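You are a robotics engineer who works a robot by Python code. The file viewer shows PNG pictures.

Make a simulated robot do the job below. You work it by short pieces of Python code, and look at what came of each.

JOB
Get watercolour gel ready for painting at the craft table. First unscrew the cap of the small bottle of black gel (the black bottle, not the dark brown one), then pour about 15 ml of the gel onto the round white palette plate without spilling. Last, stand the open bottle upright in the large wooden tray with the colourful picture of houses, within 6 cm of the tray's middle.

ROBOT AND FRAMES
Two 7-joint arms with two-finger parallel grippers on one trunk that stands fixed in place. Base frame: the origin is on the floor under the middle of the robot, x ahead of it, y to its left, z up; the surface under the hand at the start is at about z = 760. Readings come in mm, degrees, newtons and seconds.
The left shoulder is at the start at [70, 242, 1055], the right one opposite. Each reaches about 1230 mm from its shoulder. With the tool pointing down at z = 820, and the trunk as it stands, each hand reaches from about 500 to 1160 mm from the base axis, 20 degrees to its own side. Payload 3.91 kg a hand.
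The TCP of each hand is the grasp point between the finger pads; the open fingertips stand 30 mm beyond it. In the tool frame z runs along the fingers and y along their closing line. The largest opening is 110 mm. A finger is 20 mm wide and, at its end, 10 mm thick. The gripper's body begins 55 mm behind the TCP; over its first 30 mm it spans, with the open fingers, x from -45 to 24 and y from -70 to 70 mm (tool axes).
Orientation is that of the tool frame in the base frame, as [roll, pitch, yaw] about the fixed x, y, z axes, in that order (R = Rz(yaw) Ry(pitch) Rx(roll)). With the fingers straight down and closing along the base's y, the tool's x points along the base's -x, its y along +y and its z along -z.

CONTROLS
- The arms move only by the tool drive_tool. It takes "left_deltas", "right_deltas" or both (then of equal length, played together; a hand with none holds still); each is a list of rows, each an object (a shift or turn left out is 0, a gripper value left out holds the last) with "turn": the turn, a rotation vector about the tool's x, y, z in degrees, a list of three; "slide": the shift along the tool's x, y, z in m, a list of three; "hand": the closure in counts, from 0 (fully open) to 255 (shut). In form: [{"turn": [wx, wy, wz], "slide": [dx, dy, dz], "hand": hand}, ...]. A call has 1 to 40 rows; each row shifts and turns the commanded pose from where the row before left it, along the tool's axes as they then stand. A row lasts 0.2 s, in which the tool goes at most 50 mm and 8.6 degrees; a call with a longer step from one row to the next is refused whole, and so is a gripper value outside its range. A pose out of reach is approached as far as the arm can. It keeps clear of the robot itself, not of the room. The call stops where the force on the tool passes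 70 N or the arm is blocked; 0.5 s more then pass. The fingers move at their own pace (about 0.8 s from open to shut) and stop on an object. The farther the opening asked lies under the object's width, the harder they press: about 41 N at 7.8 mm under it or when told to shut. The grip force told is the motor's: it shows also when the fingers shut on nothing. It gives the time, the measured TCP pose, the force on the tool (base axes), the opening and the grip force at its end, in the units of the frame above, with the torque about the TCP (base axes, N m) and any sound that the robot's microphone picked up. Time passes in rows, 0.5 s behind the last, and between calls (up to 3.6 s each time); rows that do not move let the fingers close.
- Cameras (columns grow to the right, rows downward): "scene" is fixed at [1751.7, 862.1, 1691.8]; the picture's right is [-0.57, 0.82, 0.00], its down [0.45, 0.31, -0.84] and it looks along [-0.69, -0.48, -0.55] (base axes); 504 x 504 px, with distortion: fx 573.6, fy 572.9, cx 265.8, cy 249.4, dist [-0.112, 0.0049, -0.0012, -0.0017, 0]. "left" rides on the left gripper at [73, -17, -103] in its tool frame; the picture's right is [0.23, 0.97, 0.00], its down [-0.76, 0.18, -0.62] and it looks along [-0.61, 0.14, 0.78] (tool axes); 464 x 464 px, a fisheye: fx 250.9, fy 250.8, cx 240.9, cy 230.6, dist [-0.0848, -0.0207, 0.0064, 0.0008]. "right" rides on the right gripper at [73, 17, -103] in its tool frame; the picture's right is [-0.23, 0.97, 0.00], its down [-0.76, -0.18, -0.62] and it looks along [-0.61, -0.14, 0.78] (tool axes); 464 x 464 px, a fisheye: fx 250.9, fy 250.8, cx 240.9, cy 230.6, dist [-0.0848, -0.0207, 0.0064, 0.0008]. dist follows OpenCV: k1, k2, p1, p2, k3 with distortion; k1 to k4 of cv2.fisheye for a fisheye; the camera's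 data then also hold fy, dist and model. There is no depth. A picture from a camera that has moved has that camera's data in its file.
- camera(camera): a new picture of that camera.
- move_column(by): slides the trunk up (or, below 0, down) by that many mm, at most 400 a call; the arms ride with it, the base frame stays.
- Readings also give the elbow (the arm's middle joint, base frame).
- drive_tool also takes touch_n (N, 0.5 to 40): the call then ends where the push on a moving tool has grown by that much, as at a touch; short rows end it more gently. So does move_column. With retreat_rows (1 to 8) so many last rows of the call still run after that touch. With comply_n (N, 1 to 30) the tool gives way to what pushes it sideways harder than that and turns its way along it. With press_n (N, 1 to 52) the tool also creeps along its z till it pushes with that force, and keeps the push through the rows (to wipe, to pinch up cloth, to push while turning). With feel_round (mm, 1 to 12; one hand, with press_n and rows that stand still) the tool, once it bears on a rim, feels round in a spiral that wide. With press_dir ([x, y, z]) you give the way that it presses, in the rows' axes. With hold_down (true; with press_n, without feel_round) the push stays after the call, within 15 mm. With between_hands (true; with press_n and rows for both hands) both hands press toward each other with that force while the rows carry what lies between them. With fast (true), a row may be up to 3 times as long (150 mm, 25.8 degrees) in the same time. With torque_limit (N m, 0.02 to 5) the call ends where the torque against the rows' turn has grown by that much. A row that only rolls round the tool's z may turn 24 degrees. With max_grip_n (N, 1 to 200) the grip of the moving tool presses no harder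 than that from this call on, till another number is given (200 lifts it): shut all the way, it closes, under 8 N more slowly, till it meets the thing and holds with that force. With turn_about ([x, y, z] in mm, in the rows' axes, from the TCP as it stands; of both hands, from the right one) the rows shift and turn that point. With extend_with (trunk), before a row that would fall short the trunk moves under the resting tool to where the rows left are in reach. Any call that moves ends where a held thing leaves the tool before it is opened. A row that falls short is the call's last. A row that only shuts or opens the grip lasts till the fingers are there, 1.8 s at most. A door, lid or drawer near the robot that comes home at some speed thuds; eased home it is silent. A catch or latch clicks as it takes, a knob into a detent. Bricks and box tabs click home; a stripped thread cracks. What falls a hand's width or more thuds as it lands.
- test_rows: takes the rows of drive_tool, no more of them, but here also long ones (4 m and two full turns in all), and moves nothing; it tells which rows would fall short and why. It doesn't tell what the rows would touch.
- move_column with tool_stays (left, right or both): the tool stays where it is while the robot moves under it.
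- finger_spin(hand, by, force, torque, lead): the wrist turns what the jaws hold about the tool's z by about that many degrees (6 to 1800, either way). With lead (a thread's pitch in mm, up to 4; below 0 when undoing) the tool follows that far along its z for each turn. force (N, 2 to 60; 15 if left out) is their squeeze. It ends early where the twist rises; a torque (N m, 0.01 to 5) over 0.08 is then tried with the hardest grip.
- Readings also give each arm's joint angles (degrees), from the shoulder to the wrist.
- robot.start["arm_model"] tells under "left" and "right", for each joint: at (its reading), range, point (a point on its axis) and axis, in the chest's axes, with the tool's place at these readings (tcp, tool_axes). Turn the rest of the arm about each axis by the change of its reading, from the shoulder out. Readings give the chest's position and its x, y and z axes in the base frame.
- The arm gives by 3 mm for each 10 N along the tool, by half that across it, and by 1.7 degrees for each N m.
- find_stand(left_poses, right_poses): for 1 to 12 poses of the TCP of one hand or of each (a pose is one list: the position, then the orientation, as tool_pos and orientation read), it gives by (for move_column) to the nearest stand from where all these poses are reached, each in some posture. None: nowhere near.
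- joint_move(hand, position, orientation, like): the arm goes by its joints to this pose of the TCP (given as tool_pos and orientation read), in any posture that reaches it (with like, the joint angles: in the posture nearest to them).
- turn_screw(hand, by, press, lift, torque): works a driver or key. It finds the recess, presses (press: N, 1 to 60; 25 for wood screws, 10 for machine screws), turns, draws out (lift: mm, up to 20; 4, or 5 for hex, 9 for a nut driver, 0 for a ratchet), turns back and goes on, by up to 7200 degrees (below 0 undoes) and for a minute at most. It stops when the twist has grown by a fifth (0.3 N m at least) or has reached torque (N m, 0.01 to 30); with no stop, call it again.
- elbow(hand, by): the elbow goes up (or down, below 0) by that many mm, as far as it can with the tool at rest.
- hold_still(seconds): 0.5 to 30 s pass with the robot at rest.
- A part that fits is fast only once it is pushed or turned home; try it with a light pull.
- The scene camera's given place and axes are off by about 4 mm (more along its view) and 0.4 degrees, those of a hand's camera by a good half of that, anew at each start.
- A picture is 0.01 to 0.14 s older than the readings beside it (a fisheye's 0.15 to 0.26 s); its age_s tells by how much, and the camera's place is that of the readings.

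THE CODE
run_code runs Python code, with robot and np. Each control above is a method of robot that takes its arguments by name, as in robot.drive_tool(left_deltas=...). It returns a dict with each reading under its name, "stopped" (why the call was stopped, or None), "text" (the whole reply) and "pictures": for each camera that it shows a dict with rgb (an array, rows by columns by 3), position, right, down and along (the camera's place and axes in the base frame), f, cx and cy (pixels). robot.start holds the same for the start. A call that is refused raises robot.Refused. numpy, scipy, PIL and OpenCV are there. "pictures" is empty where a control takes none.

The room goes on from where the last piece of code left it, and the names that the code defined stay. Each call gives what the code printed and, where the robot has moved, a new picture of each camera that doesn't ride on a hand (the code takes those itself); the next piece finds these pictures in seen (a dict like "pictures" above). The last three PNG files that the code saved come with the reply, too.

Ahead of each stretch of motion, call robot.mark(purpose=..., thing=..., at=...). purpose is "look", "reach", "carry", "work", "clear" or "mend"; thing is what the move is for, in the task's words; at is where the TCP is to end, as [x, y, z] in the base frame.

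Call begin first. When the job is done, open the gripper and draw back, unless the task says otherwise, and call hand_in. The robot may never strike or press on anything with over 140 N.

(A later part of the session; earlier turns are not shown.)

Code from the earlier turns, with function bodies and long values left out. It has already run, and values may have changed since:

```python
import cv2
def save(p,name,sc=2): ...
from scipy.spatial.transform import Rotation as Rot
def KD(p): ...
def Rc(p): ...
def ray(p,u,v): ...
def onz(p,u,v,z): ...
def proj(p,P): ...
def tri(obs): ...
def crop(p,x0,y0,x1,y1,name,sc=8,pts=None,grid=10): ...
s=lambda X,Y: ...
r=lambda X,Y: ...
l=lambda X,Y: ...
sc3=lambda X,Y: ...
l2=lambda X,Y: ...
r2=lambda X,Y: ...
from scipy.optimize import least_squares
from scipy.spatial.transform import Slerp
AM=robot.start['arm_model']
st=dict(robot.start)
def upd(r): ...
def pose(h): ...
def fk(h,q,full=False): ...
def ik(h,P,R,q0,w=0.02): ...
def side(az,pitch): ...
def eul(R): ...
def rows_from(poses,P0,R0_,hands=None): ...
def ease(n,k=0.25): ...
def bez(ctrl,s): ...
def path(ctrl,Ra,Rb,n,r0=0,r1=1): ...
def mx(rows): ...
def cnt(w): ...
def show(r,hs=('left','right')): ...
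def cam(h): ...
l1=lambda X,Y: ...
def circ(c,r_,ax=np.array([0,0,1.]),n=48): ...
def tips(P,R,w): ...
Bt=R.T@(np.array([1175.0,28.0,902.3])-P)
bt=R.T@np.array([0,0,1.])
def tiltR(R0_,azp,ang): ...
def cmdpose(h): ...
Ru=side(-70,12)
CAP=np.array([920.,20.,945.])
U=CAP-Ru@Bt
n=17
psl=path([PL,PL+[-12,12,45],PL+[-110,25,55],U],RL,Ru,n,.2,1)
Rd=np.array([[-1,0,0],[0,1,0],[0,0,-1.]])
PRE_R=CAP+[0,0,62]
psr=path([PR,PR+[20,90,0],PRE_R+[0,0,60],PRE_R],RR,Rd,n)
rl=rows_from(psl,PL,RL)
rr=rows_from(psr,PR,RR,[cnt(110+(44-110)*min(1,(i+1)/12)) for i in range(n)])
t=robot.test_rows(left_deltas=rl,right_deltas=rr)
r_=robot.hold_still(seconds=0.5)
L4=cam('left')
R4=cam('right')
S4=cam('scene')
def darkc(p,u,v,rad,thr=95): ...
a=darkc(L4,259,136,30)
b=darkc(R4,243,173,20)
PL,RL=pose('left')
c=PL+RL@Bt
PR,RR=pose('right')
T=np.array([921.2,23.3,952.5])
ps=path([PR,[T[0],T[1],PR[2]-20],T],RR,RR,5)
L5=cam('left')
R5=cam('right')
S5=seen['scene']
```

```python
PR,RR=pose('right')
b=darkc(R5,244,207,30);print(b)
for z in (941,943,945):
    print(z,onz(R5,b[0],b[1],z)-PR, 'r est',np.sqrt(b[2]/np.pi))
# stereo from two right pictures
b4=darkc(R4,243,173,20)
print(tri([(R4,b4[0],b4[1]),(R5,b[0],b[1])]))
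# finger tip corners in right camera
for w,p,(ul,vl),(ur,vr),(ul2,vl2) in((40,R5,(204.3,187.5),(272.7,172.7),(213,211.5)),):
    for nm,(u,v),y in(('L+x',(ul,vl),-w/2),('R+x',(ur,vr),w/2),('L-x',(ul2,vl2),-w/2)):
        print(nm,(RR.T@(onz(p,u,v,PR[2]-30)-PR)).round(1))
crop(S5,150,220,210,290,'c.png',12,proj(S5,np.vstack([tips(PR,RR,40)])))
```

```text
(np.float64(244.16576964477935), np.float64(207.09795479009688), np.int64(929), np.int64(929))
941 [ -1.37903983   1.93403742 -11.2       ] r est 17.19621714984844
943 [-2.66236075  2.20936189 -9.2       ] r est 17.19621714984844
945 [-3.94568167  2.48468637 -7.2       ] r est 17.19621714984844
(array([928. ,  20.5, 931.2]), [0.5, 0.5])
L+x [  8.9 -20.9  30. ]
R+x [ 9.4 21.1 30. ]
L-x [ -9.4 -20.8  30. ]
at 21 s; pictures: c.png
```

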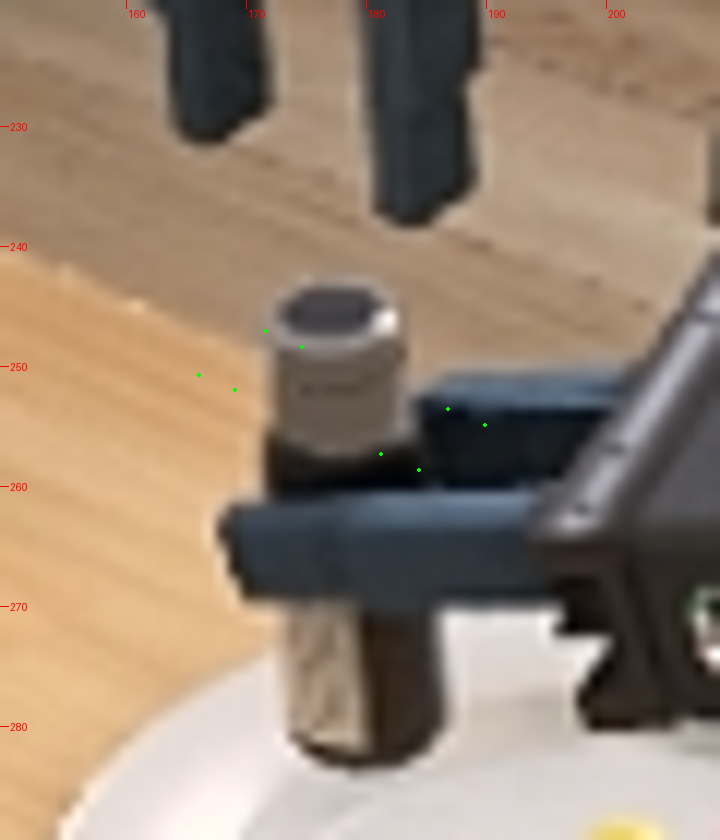

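```python
robot.mark(purpose='work',thing='cap of the black bottle (unscrew)',at=[921,22,958])
show(robot.drive_tool(right_deltas=[{'slide':[0.0021,0.0021,0],'hand':cnt(35)}]),['right'])
r_=robot.finger_spin(hand='right',by=-900,force=25,torque=1.2,lead=-3);print(r_['text']);upd(r_)
L6=cam('left');R6=cam('right');save(L6,'l.png');save(R6,'r.png')
```

```text
t 21.9 stopped None
right tool_pos=[920.3, 22.4, 954.3] orientation=[-179.9, -0.1, 179.9] contact_force=[0.4, 0.1, -0.4] torque=[-0.01, 0.0, 0.0] gripper_width=34.8 finger_force=0.1 joint angles=[93.8, 17.0, -85.1, 72.3, 91.1, -96.6, 55.5] elbow=[595.9, -365.1, 1093.2]
time: 43.7
left_tool_pos: [917.7, 34.0, 903.3]
left_orientation: [-178.9, -78.0, -70.9]
left_contact_force: [0.5, -0.1, -1.4]
left_torque: [-0.01, 0.01, 0.0]
left_gripper_width: 29.9
left_finger_force: 40.8
left_joint angles: [68.1, 39.0, -69.1, 91.6, 121.8, -28.1, 129.5]
left_elbow: [483.0, 555.6, 902.8]
right_tool_pos: [921.1, 21.9, 963.8]
right_orientation: [179.5, -0.6, 19.7]
right_contact_force: [0.4, 0.2, 0.0]
right_torque: [-0.02, -0.01, 0.01]
right_gripper_width: 27.0
right_finger_force: 22.2
right_joint angles: [87.2, 15.8, -72.8, 72.7, 81.0, -104.2, -144.6]
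right_elbow: [600.6, -356.9, 1040.6]
trunk travel left (down, up): [-502.0, 438.0]
chest position: [12.5, 1.6, 1055.5]
chest axes: [[0.9999, 0.0, -0.0118], [0.0, 1.0, -0.0017], [0.0118, 0.0017, 0.9999]]
fingers rolled: -380.0
strokes: 3
stopped: it has come off its thread and is still held
at 44 s; pictures: scene, l.png, r.png
```

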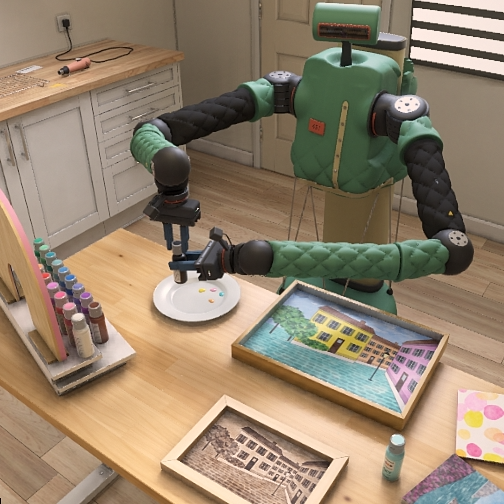

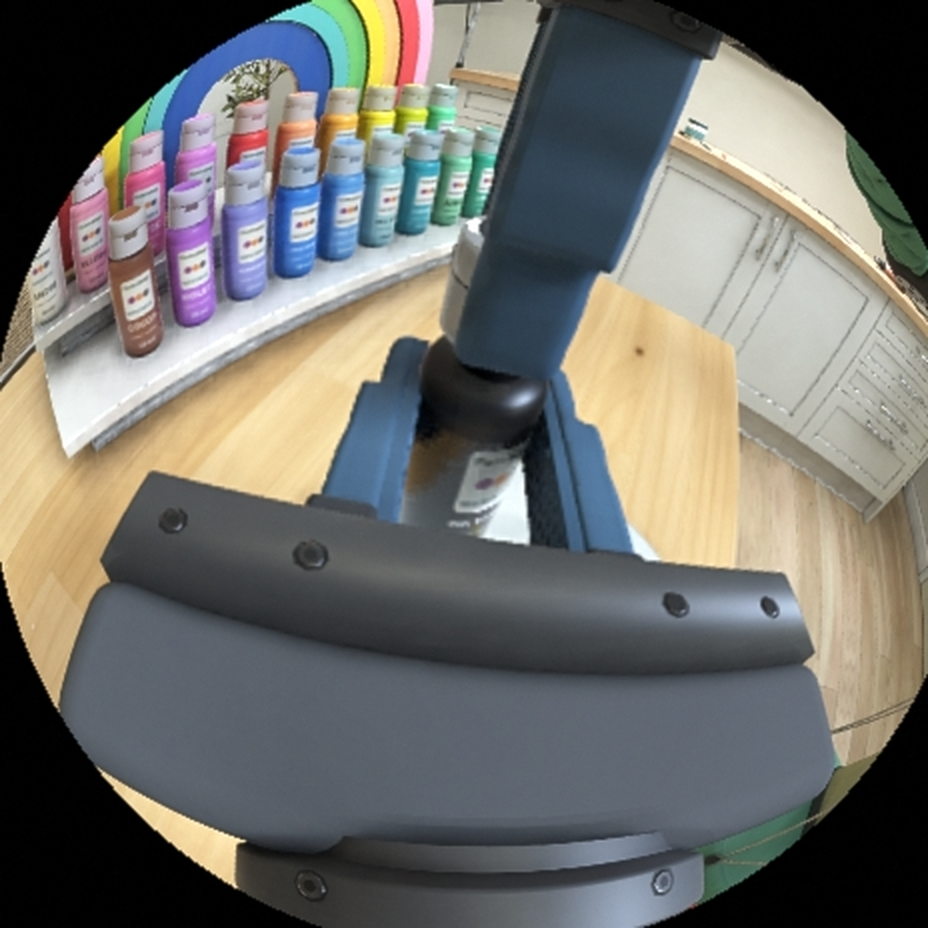

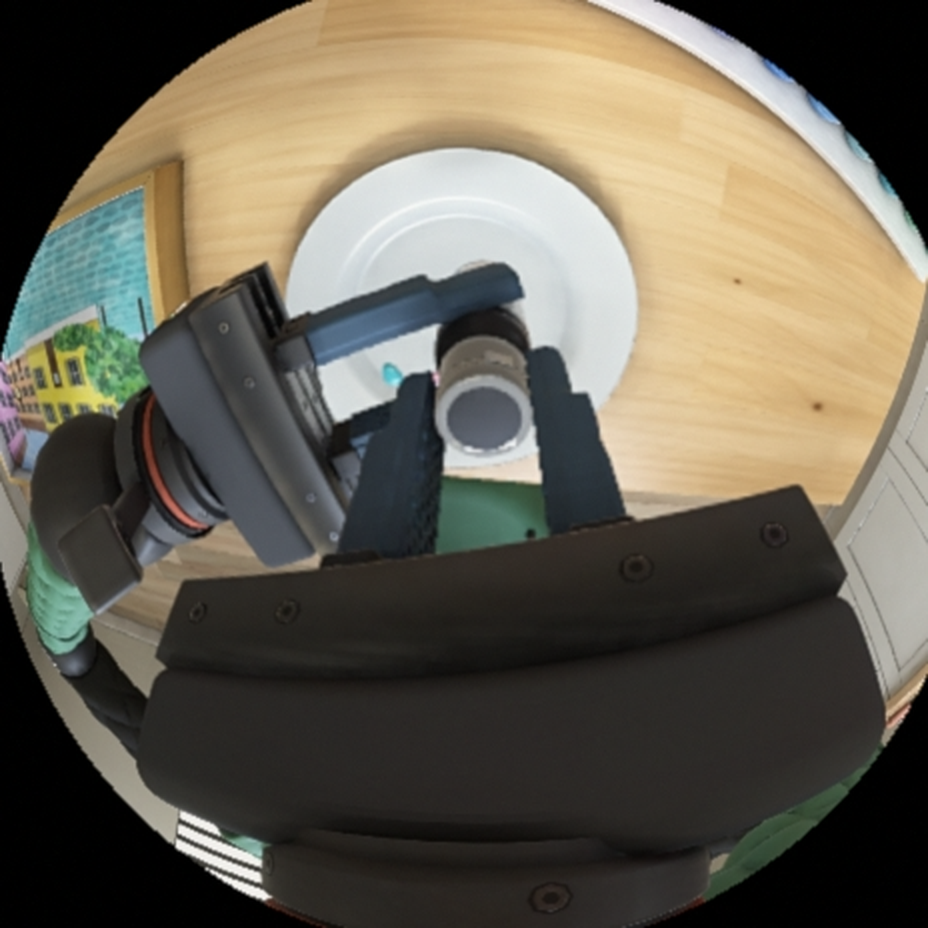

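```python
PR,RR=pose('right')
yaw=np.radians(10)
Rc2=Rot.from_euler('z',10,degrees=True).as_matrix()@np.diag([1,-1,-1.])
CP=np.array([890.,-185.,808.])
robot.mark(purpose='carry',thing='cap of the black bottle',at=[890,-185,797])
A=PR+[0,0,24]
ps=[(PR+[0,0,4],RR),(PR+[0,0,13],RR),(A,RR)]
n=14;t=(np.arange(n)+.5)/n;v=np.minimum(1,np.minimum(0.45+t*3,(1-t)/.3));ss=np.cumsum(v)/v.sum()
sl=Slerp([0,1],Rot.from_matrix([RR,Rc2]))
ps+=[(bez([A,A+[0,-10,50],CP+[0,0,190],CP],x),sl(min(1,x*1.2)).as_matrix()) for x in ss]
rows=rows_from(ps,PR,RR);print(mx(rows));print(np.array([p for p,_ in ps]).round(0))
t=robot.test_rows(right_deltas=rows);print(t['text'])
if 'every row' in t['text']:
    show(robot.drive_tool(right_deltas=rows),['right'])
    R7=cam('right');save(R7,'r.png')
    L7=cam('left');crop(L7,190,110,320,260,'a.png',7)
```

```text
(np.float64(38.775297710583075), np.float64(1.040591811480109))
[[ 921.   22.  968.]
 [ 921.   22.  977.]
 [ 921.   22.  988.]
 [ 921.   19.  995.]
 [ 920.   11. 1002.]
 [ 918.   -5. 1007.]
 [ 915.  -26. 1007.]
 [ 911.  -51. 1002.]
 [ 907.  -77.  992.]
 [ 903. -104.  976.]
 [ 899. -130.  954.]
 [ 895. -152.  926.]
 [ 892. -170.  892.]
 [ 891. -180.  858.]
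 [ 890. -184.  831.]
 [ 890. -185.  814.]
 [ 890. -185.  808.]]
every row is in reach
t 48.1 stopped None
right tool_pos=[892.4, -185.5, 807.2] orientation=[179.9, 0.1, 10.2] contact_force=[-0.3, 0.6, -0.5] torque=[-0.03, -0.01, -0.06] gripper_width=26.5 finger_force=39.6 joint angles=[81.3, 36.5, -82.0, 85.7, 82.4, -92.0, -141.6] elbow=[523.1, -535.3, 990.8]
at 48 s; pictures: scene, r.png, a.png
```

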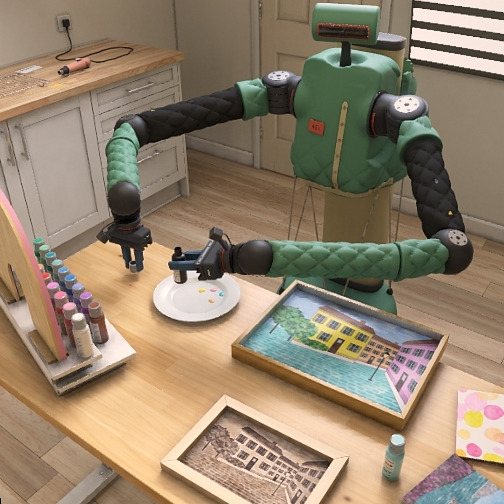

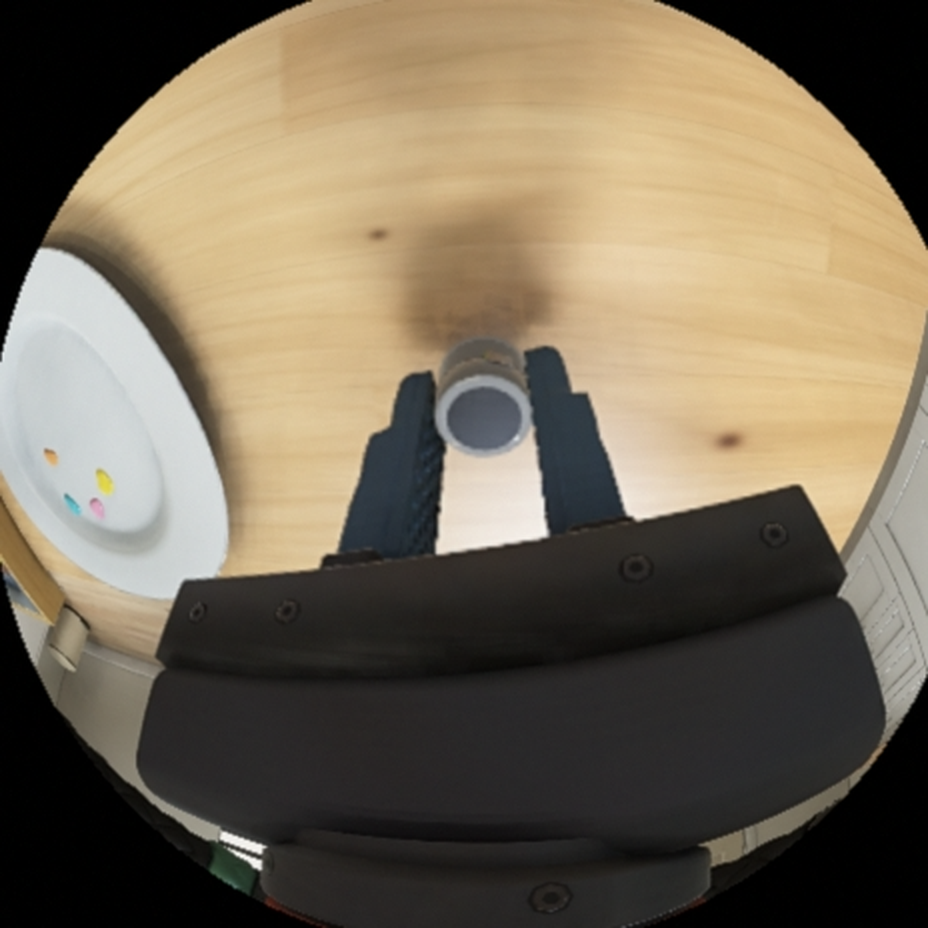

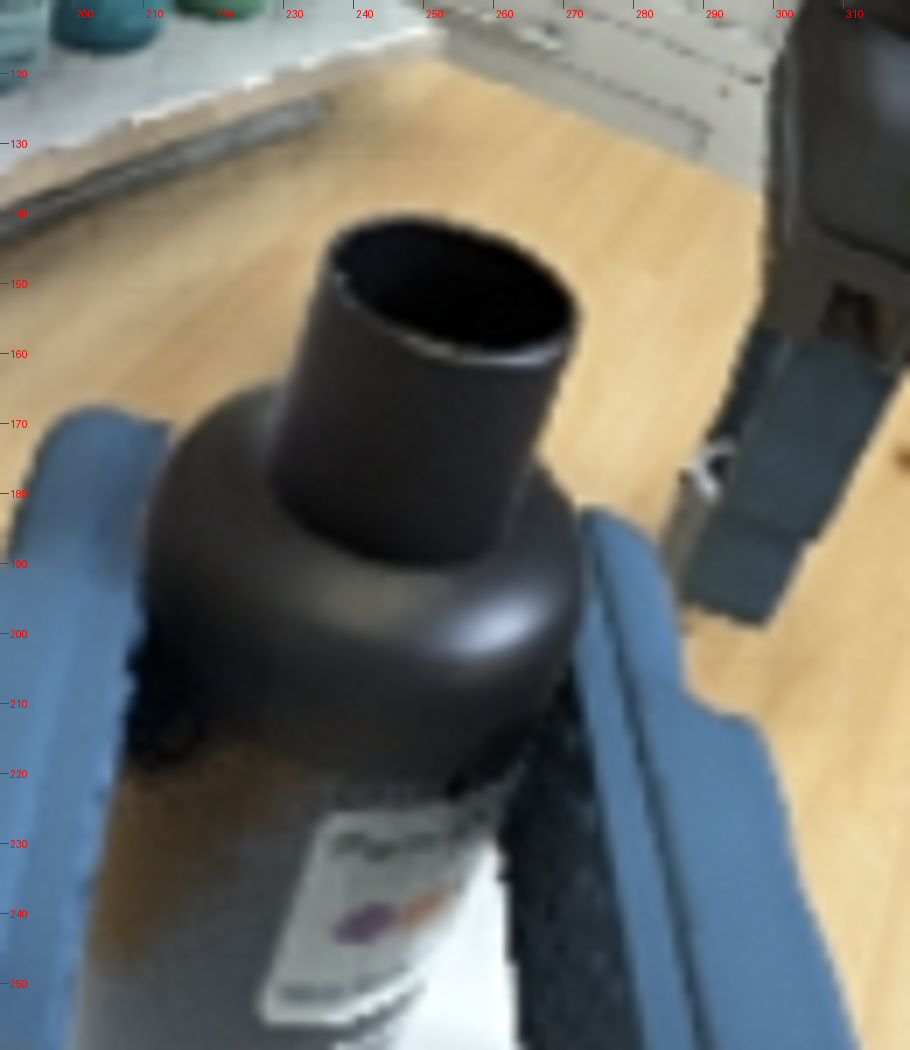

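```python
r_=robot.drive_tool(right_deltas=[{'slide':[0,0,0.004]}]*2+[{'slide':[0,0,0.002]}]*5,touch_n=2.5);show(r_,['right'])
if r_['stopped']:
    robot.mark(purpose='clear',thing='cap of the black bottle',at=[880,-195,930])
    PR,RR=pose('right')
    rows=[{'hand':cnt(46)}]
    ps=path([PR,PR+[0,0,90],np.array([880,-195,930.])],RR,RR,7)
    rows+=rows_from(ps,PR,RR)
    show(robot.drive_tool(right_deltas=rows))
    R8=cam('right');save(R8,'r.png')
```

```text
t 49.9 stopped stopped in row 6 (right hand): the force on the tool changed by as much as was asked; the commanded pose now lies on the row's line, as far along as the tool got
right tool_pos=[889.4, -184.9, 796.7] orientation=[179.9, 0.2, 10.2] contact_force=[0.7, 0.1, -0.4] torque=[0.02, -0.03, -0.02] gripper_width=26.5 finger_force=39.8 joint angles=[80.6, 36.5, -82.0, 85.8, 81.9, -91.5, -141.5] elbow=[519.2, -535.5, 986.1]
t 52.3 stopped None
left tool_pos=[916.9, 34.9, 902.4] orientation=[-178.7, -78.0, -71.0] contact_force=[-0.1, 0.4, -0.8] torque=[0.01, 0.01, 0.03] gripper_width=29.9 finger_force=41.6 joint angles=[67.8, 38.9, -69.1, 91.4, 122.2, -28.1, 128.9] elbow=[485.2, 554.8, 903.3]
right tool_pos=[880.6, -194.5, 927.6] orientation=[179.9, 0.2, 10.2] contact_force=[0.3, -0.4, 0.4] torque=[0.0, 0.01, 0.01] gripper_width=46.5 finger_force=0.1 joint angles=[86.7, 37.6, -77.6, 87.5, 86.4, -100.0, -140.9] elbow=[523.1, -546.7, 1040.9]
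at 52 s; pictures: scene, r.png
```

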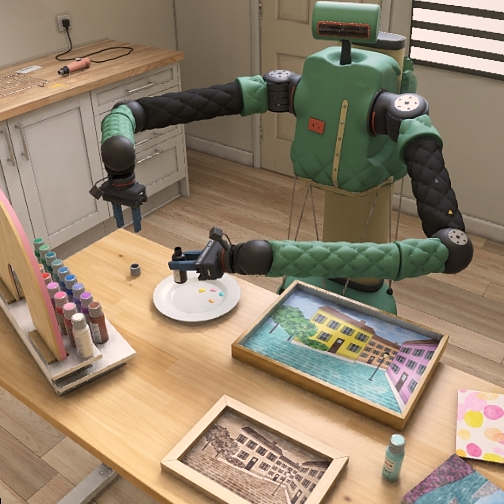

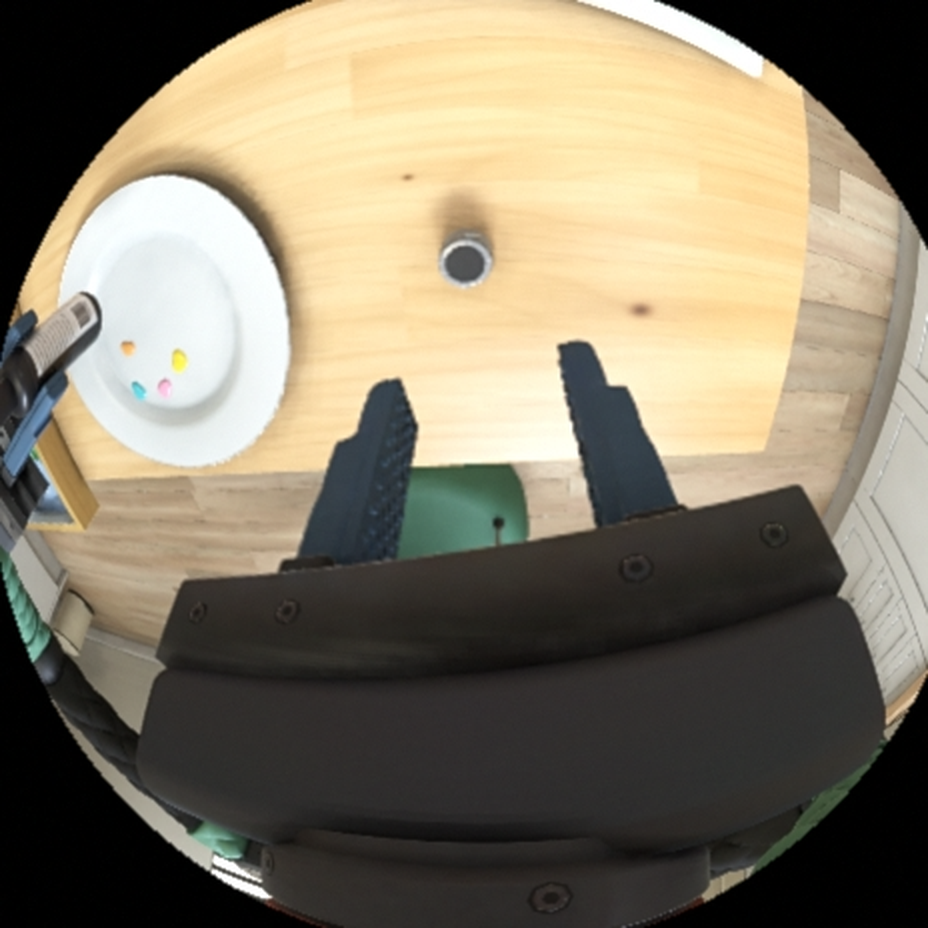

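```python
W=[]
def weigh(T,tag=''):
    r_=robot.hold_still(seconds=T);upd(r_);W.append((tag,T,r_['time'],r_['left_mean force'],r_['right_mean force']));print(W[-1],r_['left_torque'])
    return r_['left_mean force'][2]
weigh(30,'full');weigh(30,'full')
L8=cam('left');R8=cam('right');S8=cam('scene');PL,RL=pose('left')
capc=np.array([923.5,21.1,941.8]) # as the left camera saw it
P4,R4m=np.array([917.3,33.5,902.5]),Rot.from_euler('xyz',[-178.2,-78.1,-71.5],degrees=True).as_matrix()
Ct=R4m.T@(capc-P4);print(Ct)
c=PL+RL@Ct;ax=RL@bt
crop(L8,190,110,320,260,'a.png',7,proj(L8,np.vstack([circ(c-7*ax,8.7,ax),circ(c-25*ax,8.7,ax),circ(c-33*ax,16.5,ax)])))
pc=np.array([882,34,0.])
crop(R8,0,70,170,250,'b.png',6,proj(R8,np.vstack([circ(pc+[0,0,778],114),circ(pc+[0,0,763],62),circ(pc+[0,0,763],1,n=3)])))
crop(S8,140,230,250,330,'c.png',9,proj(S8,np.vstack([circ(pc+[0,0,778],114),circ(pc+[0,0,763],62),circ(pc+[0,0,763],1,n=3)])))
```

```text
('full', 30, 82.3, [-0.02, 0.02, -0.69], [-0.01, -0.02, -0.05]) [0.04, -0.01, 0.0]
('full', 30, 112.3, [0.03, -0.02, -0.7], [-0.02, 0.0, 0.0]) [0.02, -0.02, 0.0]
[41.28586532 -1.77672266  5.38614719]
at 112 s; pictures: scene, a.png, b.png, c.png
```

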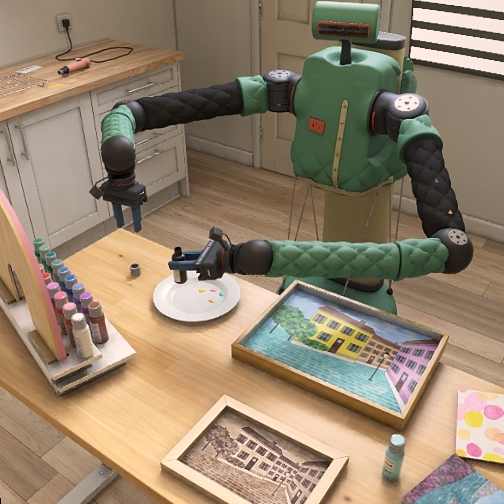

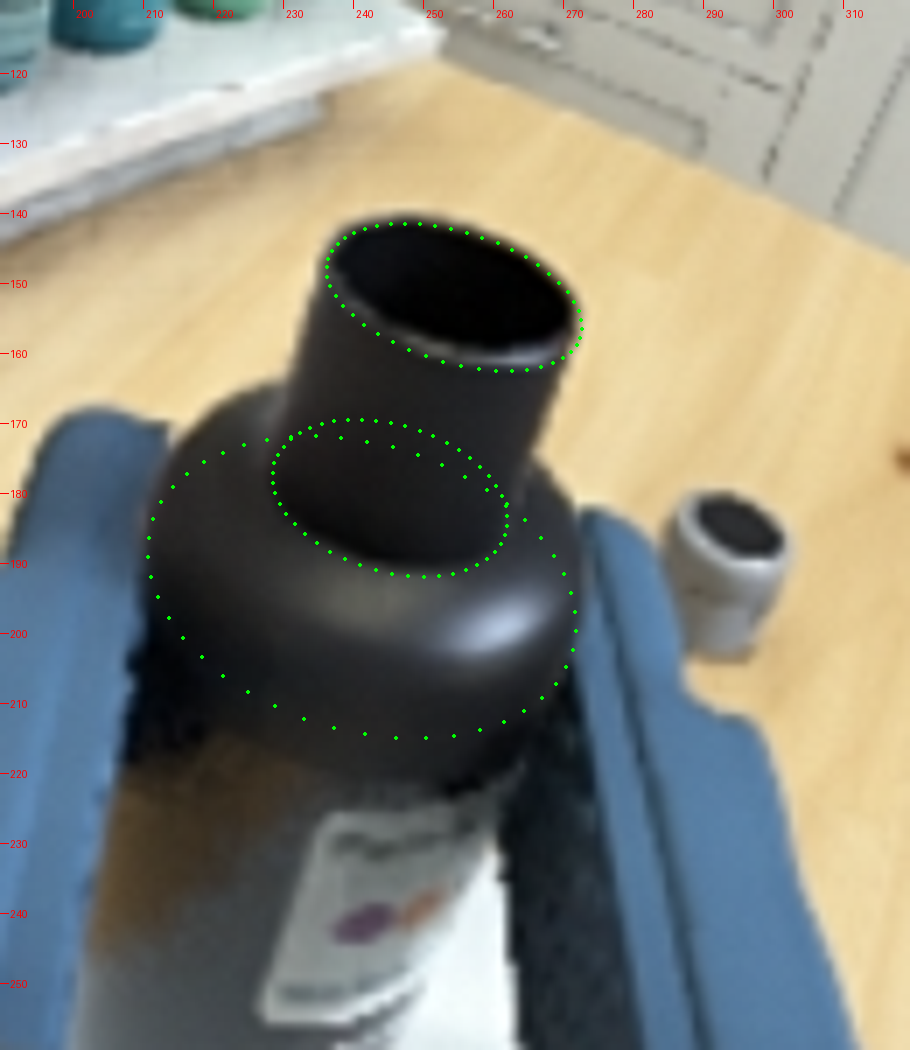

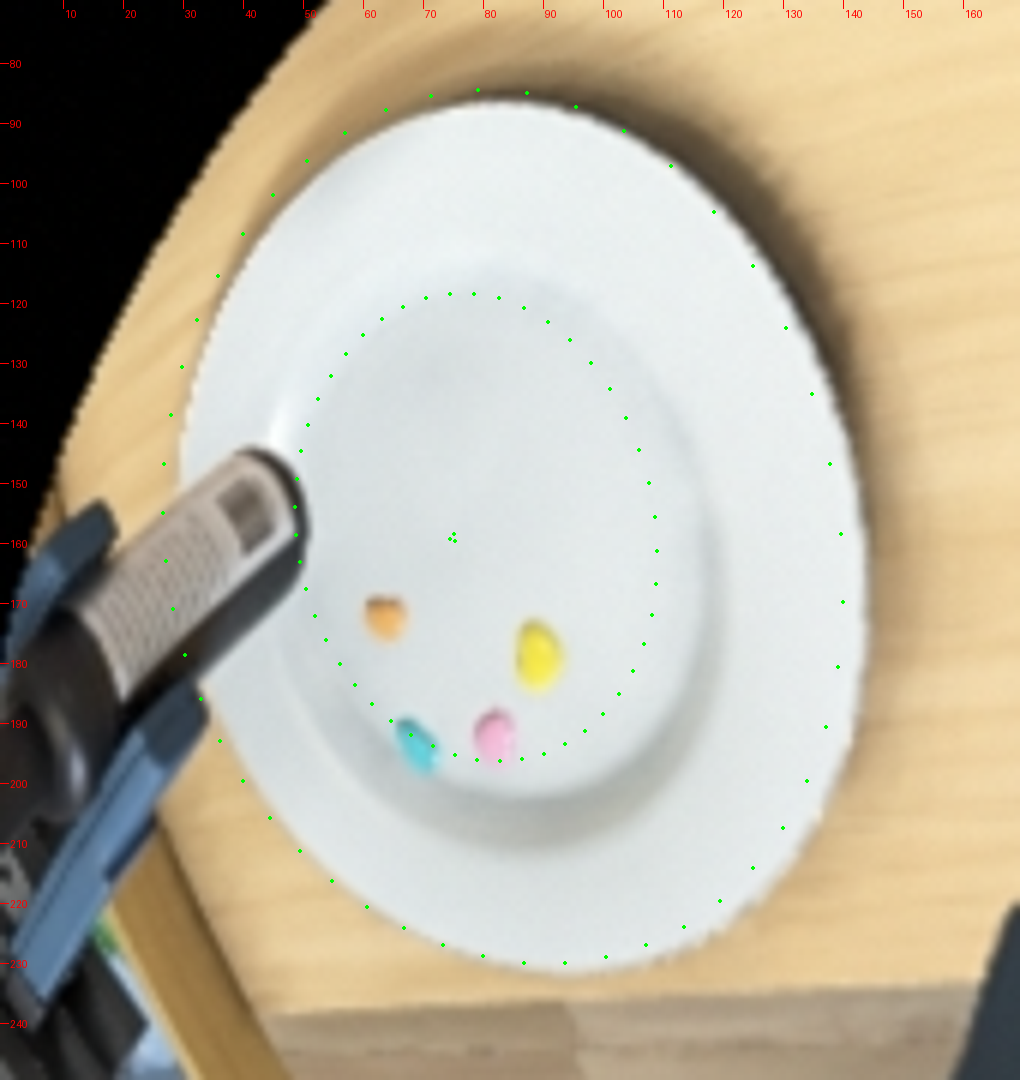

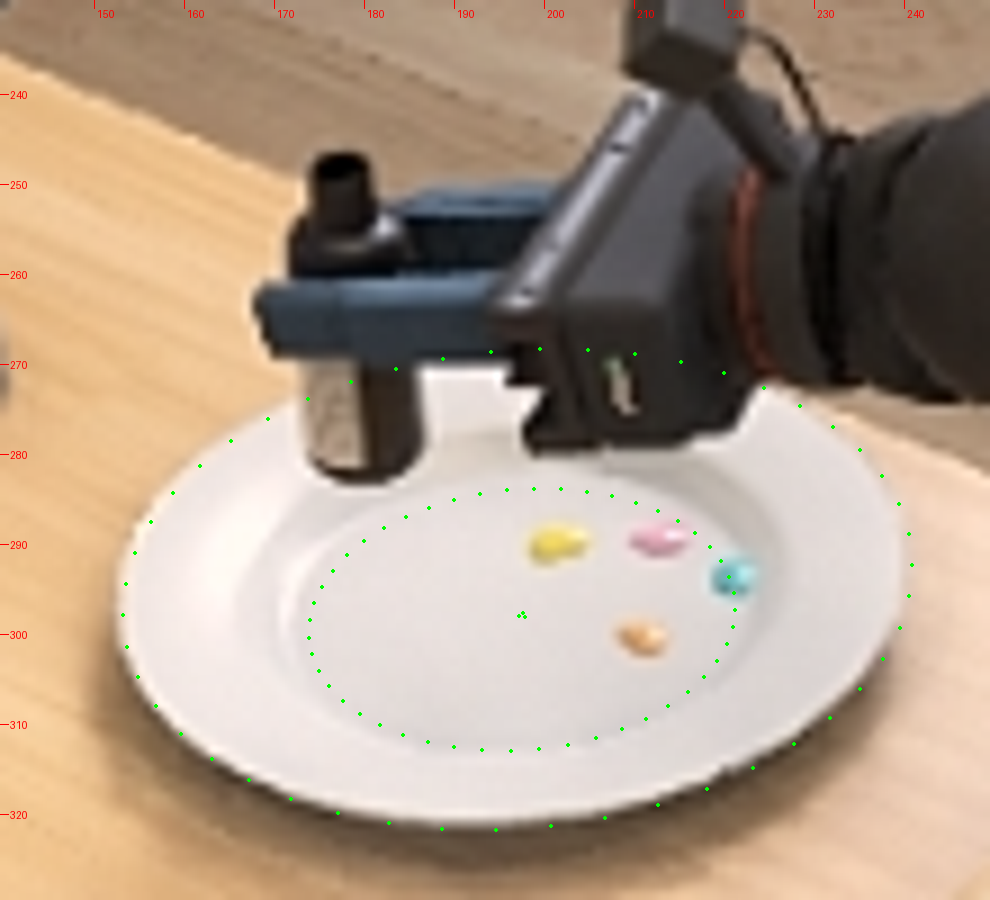

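```python
PL,RL=pose('left')
Mt=np.array([34.8,-0.3,7.2])   # mouth centre in tool
bt=np.array([0.978,0.0,-0.208])
body=[[x,y,z] for x in(-45,24) for y in(-70,70) for z in(-55,-85)]+[[x,y,z] for x in(-10,10) for y in(-27,27) for z in(30,)]+[[x,y,z] for x in(-10,10) for y in(-33,33) for z in(10,-55)]+[[-55,y,z] for y in(-20,20) for z in(-70,-115)]
body=np.vstack([body,circ(Mt-94*bt,17,bt),circ(Mt-20*bt,17,bt),circ(Mt,8.7,bt)])
R_up=side(-70,12)
def pourpose(ang,azp,xy,floor=791):
    Rt=tiltR(R_up,azp,ang);low=((body-Mt)@Rt.T)[:,2].min()
    m=np.array([xy[0],xy[1],floor-low]);return m-Rt@Mt,Rt,m
def ik_e(h,P,R,q0,ez):
    rg=np.array(AM[h]['range'])
    def f(q):
        p,T,pts=fk(h,q,True);return np.r_[p-P,np.degrees(Rot.from_matrix(T@R.T).as_rotvec())*3,0.05*(pts[3][2]-ez)]
    s=least_squares(f,np.clip(q0,rg[:,0]+.1,rg[:,1]-.1),bounds=(rg[:,0],rg[:,1]));return s.x,np.linalg.norm(s.fun[:6])
for azp in(-85,-95,-110):
    q=np.array(st['left_joint angles'])
    for ang in(0,20,40,55,65,75,85,100,115):
        Pt,Rt,m=pourpose(ang,azp,(893,32));q,e=ik_e('left',Pt,Rt,q,920)
        print(azp,ang,m.round(0),Pt.round(0),q.round(0),round(e,1),'wrist',(Pt-190*Rt[:,2]).round(0))
    ps=[pourpose(a,azp,(893,32))[:2] for a in range(5,116,5)]
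    print(robot.test_rows(left_deltas=rows_from(ps,PL,RL))['text'])
# static volume model
def prof(h): return np.where(h<1.5,0,np.where(h<70,15.7,np.where(h<76,15.7-(h-70)/6*7.9,7.8)))
def Vret(ang,head=0):
    h=np.linspace(0,94,941);r_=prof(h);a=np.radians(ang)
    d=7.8-((94-h)*np.cos(a)+head)/np.sin(a);x=np.clip(d/np.maximum(r_,1e-6),-1,1)
    return np.trapezoid(r_**2*(np.arccos(x)-x*np.sqrt(1-x*x)),h)/1000 if hasattr(np,'trapezoid') else np.trapz(r_**2*(np.arccos(x)-x*np.sqrt(1-x*x)),h)/1000
print([(a,round(float(Vret(a)),1)) for a in (10,40,50,55,60,65,68,70,72,74,76,78,80,82,85,90,100)])
```

```text
-85 0 [893.  32. 885.] [888.  45. 852.] [ 70.  42. -79.  93. 138. -23. 114.] 0.0 wrist [824. 220. 892.]
-85 20 [893.  32. 885.] [887.  56. 859.] [ 69.  41. -72.  94.  98. -40. 147.] 0.0 wrist [825. 206. 958.]
-85 40 [893.  32. 874.] [886.  63. 858.] [ 70.  37. -67.  94.  81. -61. 155.] 0.0 wrist [ 829.  170. 1003.]
-85 55 [893.  32. 859.] [886.  66. 851.] [ 71.  33. -66.  93.  72. -76. 156.] 0.0 wrist [ 832.  132. 1021.]
-85 65 [893.  32. 846.] [886.  67. 845.] [ 71.  31. -67.  92.  67. -85. 155.] 0.0 wrist [ 835.  103. 1024.]
-85 75 [893.  32. 832.] [886.  67. 837.] [ 72.  28. -68.  91.  62. -94. 154.] 0.0 wrist [ 837.   71. 1020.]
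-85 85 [893.  32. 817.] [886.  65. 828.] [  72.   25.  -70.   89.   57. -101.  153.] 0.0 wrist [ 840.   37. 1010.]
-85 100 [893.  32. 809.] [886.  61. 828.] [  73.   21.  -72.   85.   48. -113.  149.] 0.0 wrist [845. -13. 998.]
-85 115 [893.  32. 800.] [887.  55. 826.] [  83.   18.  -89.   81.   54. -115.  151.] 0.5 wrist [849. -60. 972.]
every row is in reach
-95 0 [893.  32. 885.] [888.  45. 852.] [ 70.  42. -79.  93. 138. -23. 114.] 0.0 wrist [824. 220. 892.]
-95 20 [893.  32. 885.] [889.  56. 859.] [ 69.  41. -72.  95.  98. -38. 144.] 0.0 wrist [823. 207. 954.]
-95 40 [893.  32. 874.] [889.  63. 857.] [ 70.  38. -68.  96.  79. -57. 151.] 0.0 wrist [820. 173. 996.]
-95 55 [893.  32. 859.] [890.  66. 851.] [ 70.  35. -68.  96.  68. -70. 152.] 0.0 wrist [ 817.  137. 1011.]
-95 65 [893.  32. 846.] [890.  67. 844.] [ 71.  33. -68.  95.  62. -78. 151.] 0.0 wrist [ 815.  109. 1013.]
-95 75 [893.  32. 832.] [890.  67. 836.] [ 71.  31. -70.  95.  56. -86. 150.] 0.0 wrist [ 812.   79. 1009.]
-95 85 [893.  32. 821.] [890.  66. 830.] [ 72.  28. -71.  94.  50. -93. 148.] 0.0 wrist [ 809.   48. 1002.]
-95 100 [893.  32. 813.] [889.  62. 831.] [  73.   24.  -74.   92.   41. -103.  143.] 0.0 wrist [805.   1. 990.]
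-95 115 [893.  32. 803.] [889.  57. 829.] [  73.   21.  -77.   90.   31. -112.  137.] 0.0 wrist [801. -43. 965.]
every row is in reach
-110 0 [893.  32. 885.] [888.  45. 852.] [ 70.  42. -79.  93. 138. -23. 114.] 0.0 wrist [824. 220. 892.]
-110 20 [893.  32. 885.] [891.  55. 858.] [ 69.  41. -73.  95.  99. -34. 139.] 0.0 wrist [820. 209. 944.]
-110 40 [893.  32. 874.] [894.  63. 856.] [ 70.  40. -70.  97.  77. -48. 145.] 0.0 wrist [810. 182. 978.]
-110 55 [893.  32. 859.] [895.  66. 849.] [ 70.  38. -70.  98.  64. -57. 146.] 0.0 wrist [800. 153. 988.]
-110 65 [893.  32. 846.] [896.  67. 842.] [ 70.  37. -71.  99.  56. -64. 145.] 0.0 wrist [792. 131. 988.]
-110 75 [893.  32. 832.] [896.  67. 834.] [ 71.  35. -73. 100.  49. -69. 144.] 0.0 wrist [783. 107. 981.]
-110 85 [893.  32. 824.] [896.  67. 832.] [ 71.  34. -74. 100.  42. -75. 142.] 0.0 wrist [774.  82. 977.]
-110 100 [893.  32. 816.] [894.  64. 832.] [ 72.  31. -77. 101.  32. -84. 138.] 0.0 wrist [760.  45. 966.]
-110 115 [893.  32. 807.] [893.  59. 830.] [ 73.  28. -80. 100.  21. -91. 133.] 0.0 wrist [748.   9. 942.]
every row is in reach
[(10, 59.0), (40, 58.0), (50, 57.3), (55, 56.3), (60, 54.7), (65, 52.4), (68, 50.5), (70, 48.9), (72, 46.9), (74, 44.3), (76, 41.1), (78, 37.1), (80, 32.7), (82, 28.2), (85, 21.4), (90, 10.8), (100, 0.5)]
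at 112 s; pictures: scene
```

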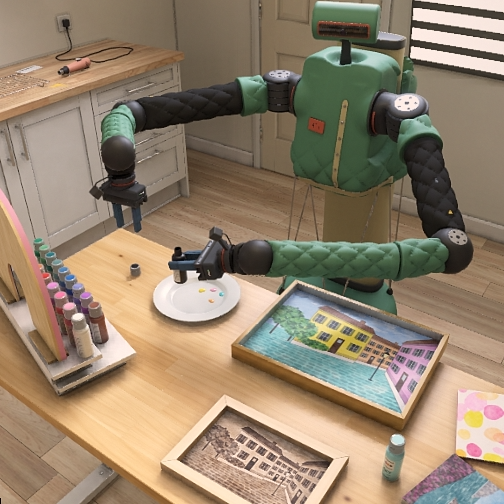

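```python
AZP=-105;XY=np.array([895.,32.])
def pp(a): return pourpose(a,AZP,XY)
robot.mark(purpose='work',thing='pour black gel onto the round white palette plate',at=pp(75)[0].round().tolist())
PL,RL=pose('left')
# commanded pose so far
Pc,Rcm=U.copy(),Ru.copy()
m0=Pc+Rcm@Mt;m1=pp(50)[2]
ps=[]
for x in ease(11):
    Rt=tiltR(R_up,AZP,50*x);m=m0+(m1-m0)*np.array([min(1,x*1.5),min(1,x*1.5),x]);ps.append((m-Rt@Mt,Rt))
rows=rows_from(ps,Pc,Rcm);print(mx(rows),[round(float((body@r_.T+p)[:,2].min())) for p,r_ in ps])
show(robot.drive_tool(left_deltas=rows),['left'])
ANG=50
def state():
    P,R=pose('left');ax=R@bt;return round(float(np.degrees(np.arccos(ax[2]))),1),(P+R@Mt).round(1)
print(state(),pp(50)[2])
La=cam('left');Ra_=cam('right');save(La,'l.png');crop(Ra_,0,70,170,250,'b.png',5)
```

```text
(np.float64(8.347854658387522), np.float64(5.522050729858783)) [839, 833, 825, 817, 811, 805, 800, 797, 793, 792, 791]
t 115.4 stopped None
left tool_pos=[894.8, 62.2, 850.6] orientation=[-149.5, -29.7, -96.9] contact_force=[-0.4, -0.2, -0.6] torque=[-0.04, 0.01, 0.03] gripper_width=29.9 finger_force=40.6 joint angles=[91.8, 39.7, -98.2, 98.5, 78.2, -42.1, 155.9] elbow=[510.0, 557.1, 1063.8]
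(50.2, array([894.7,  28.7, 862.6])) [895.          32.         864.43009923]
at 117 s; pictures: scene, l.png, b.png
```

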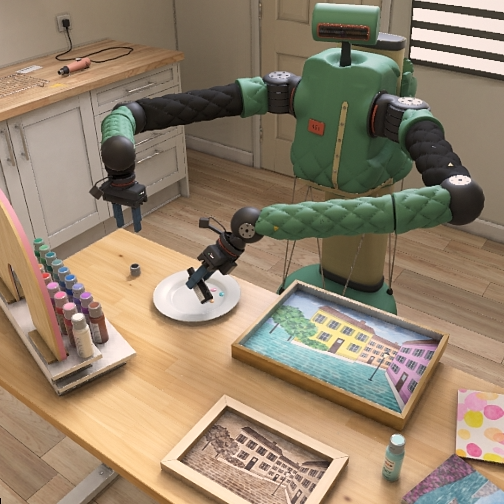

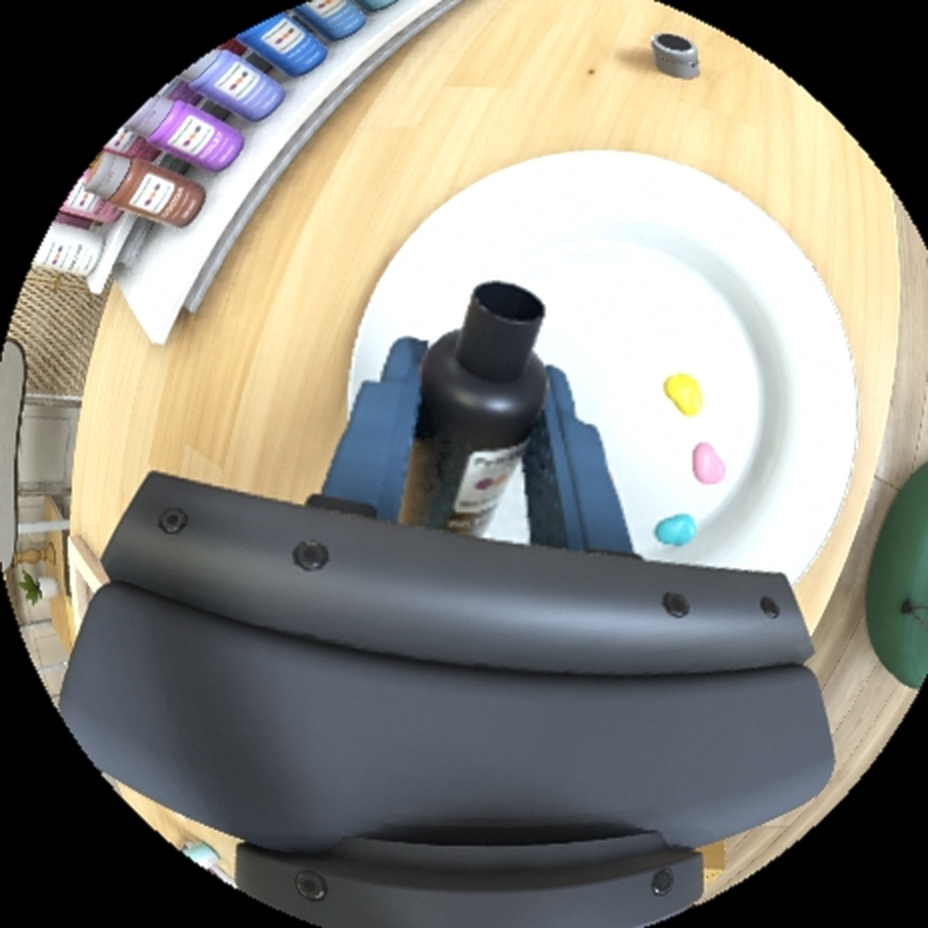

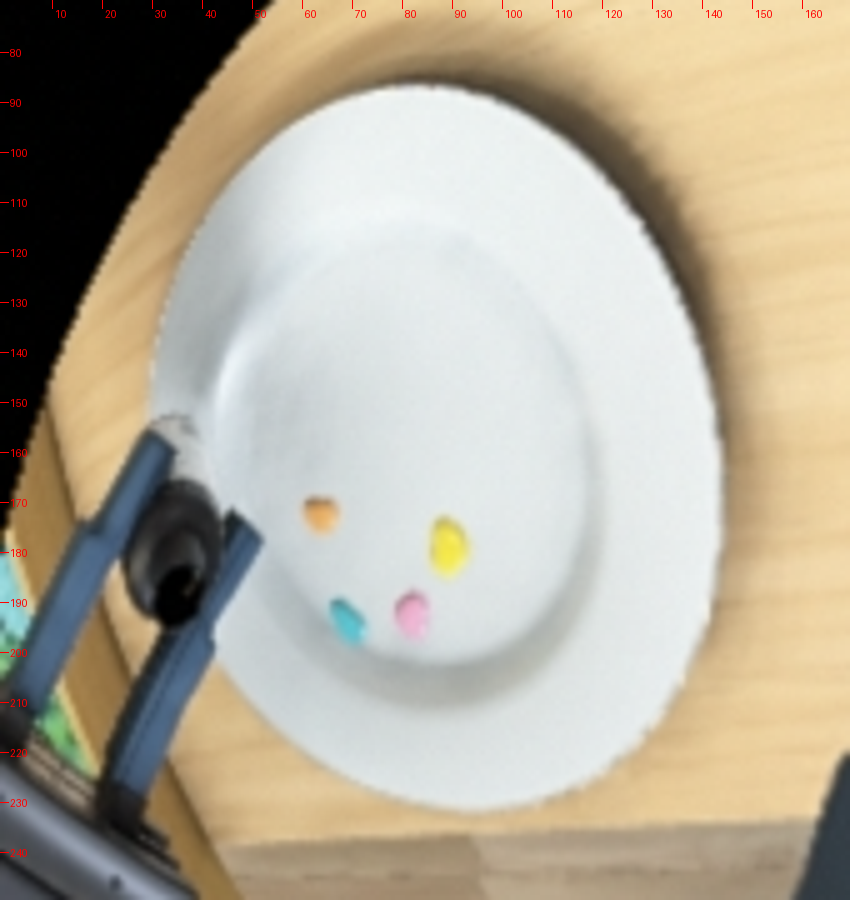

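```python
def tilt_to(a,step=1.5,**kw):
    global ANG
    n=max(1,int(np.ceil(abs(a-ANG)/step-1e-6)));P0,R0_,_=pp(ANG)
    ps=[pp(x)[:2] for x in np.linspace(ANG,a,n+1)[1:]]
    r_=robot.drive_tool(left_deltas=rows_from(ps,P0,R0_),**kw);upd(r_);ANG=a
    if r_['stopped']: print('STOPPED',r_['stopped'])
    return r_
def topview(p,c=(882,32),half=80,z=763.5,res=0.5):
    g=np.arange(-half,half,res);X,Y=np.meshgrid(c[0]+g,c[1]+g,indexing='ij')
    uv=proj(p,np.c_[X.ravel(),Y.ravel(),np.full(X.size,z)]).astype(np.float32).reshape(len(g),len(g),2)
    return cv2.remap(p['rgb'],uv[...,0],uv[...,1],cv2.INTER_LINEAR),X,Y
def dark(p,c=(893,22),rad=22):
    im,X,Y=topview(p);g=im.astype(float).mean(2);m=(np.hypot(X-c[0],Y-c[1])<rad)
    return float(((g<150)&m).sum()*.25),float(g[m].min())
print(dark(Ra_))
hist=[]
for a in (54,58,61,64,67,70,72,74,76,78):
    r_=tilt_to(a,2);p=cam('right');d=dark(p);hist.append((a,r_['time'],p));print(a,r_['time'],state(),d)
    if d[0]>3 or r_['stopped']: break
La=cam('left');crop(La,190,90,390,290,'a.png',5);crop(p,0,70,170,250,'b.png',5)
```

```text
(0.0, 215.66666666666666)
54 118.4 (53.9, array([895.2,  30.3, 858.5])) (0.0, 208.0)
58 119.2 (58.3, array([895.8,  31.2, 853.7])) (0.0, 212.0)
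61 121.0 (61.3, array([895.6,  30.2, 848.1])) (0.0, 217.0)
64 122.8 (63.9, array([896.3,  30.2, 846.5])) (0.0, 204.0)
67 124.3 (67.1, array([895.8,  30.6, 841.1])) (0.0, 204.33333333333334)
70 125.8 (70.0, array([895.3,  29.5, 836.3])) (0.0, 214.33333333333334)
72 127.1 (71.8, array([896.2,  29.4, 834. ])) (0.0, 211.0)
74 128.6 (74.0, array([895.3,  29.5, 832.4])) (145.0, 22.0)
at 130 s; pictures: scene, a.png, b.png
```

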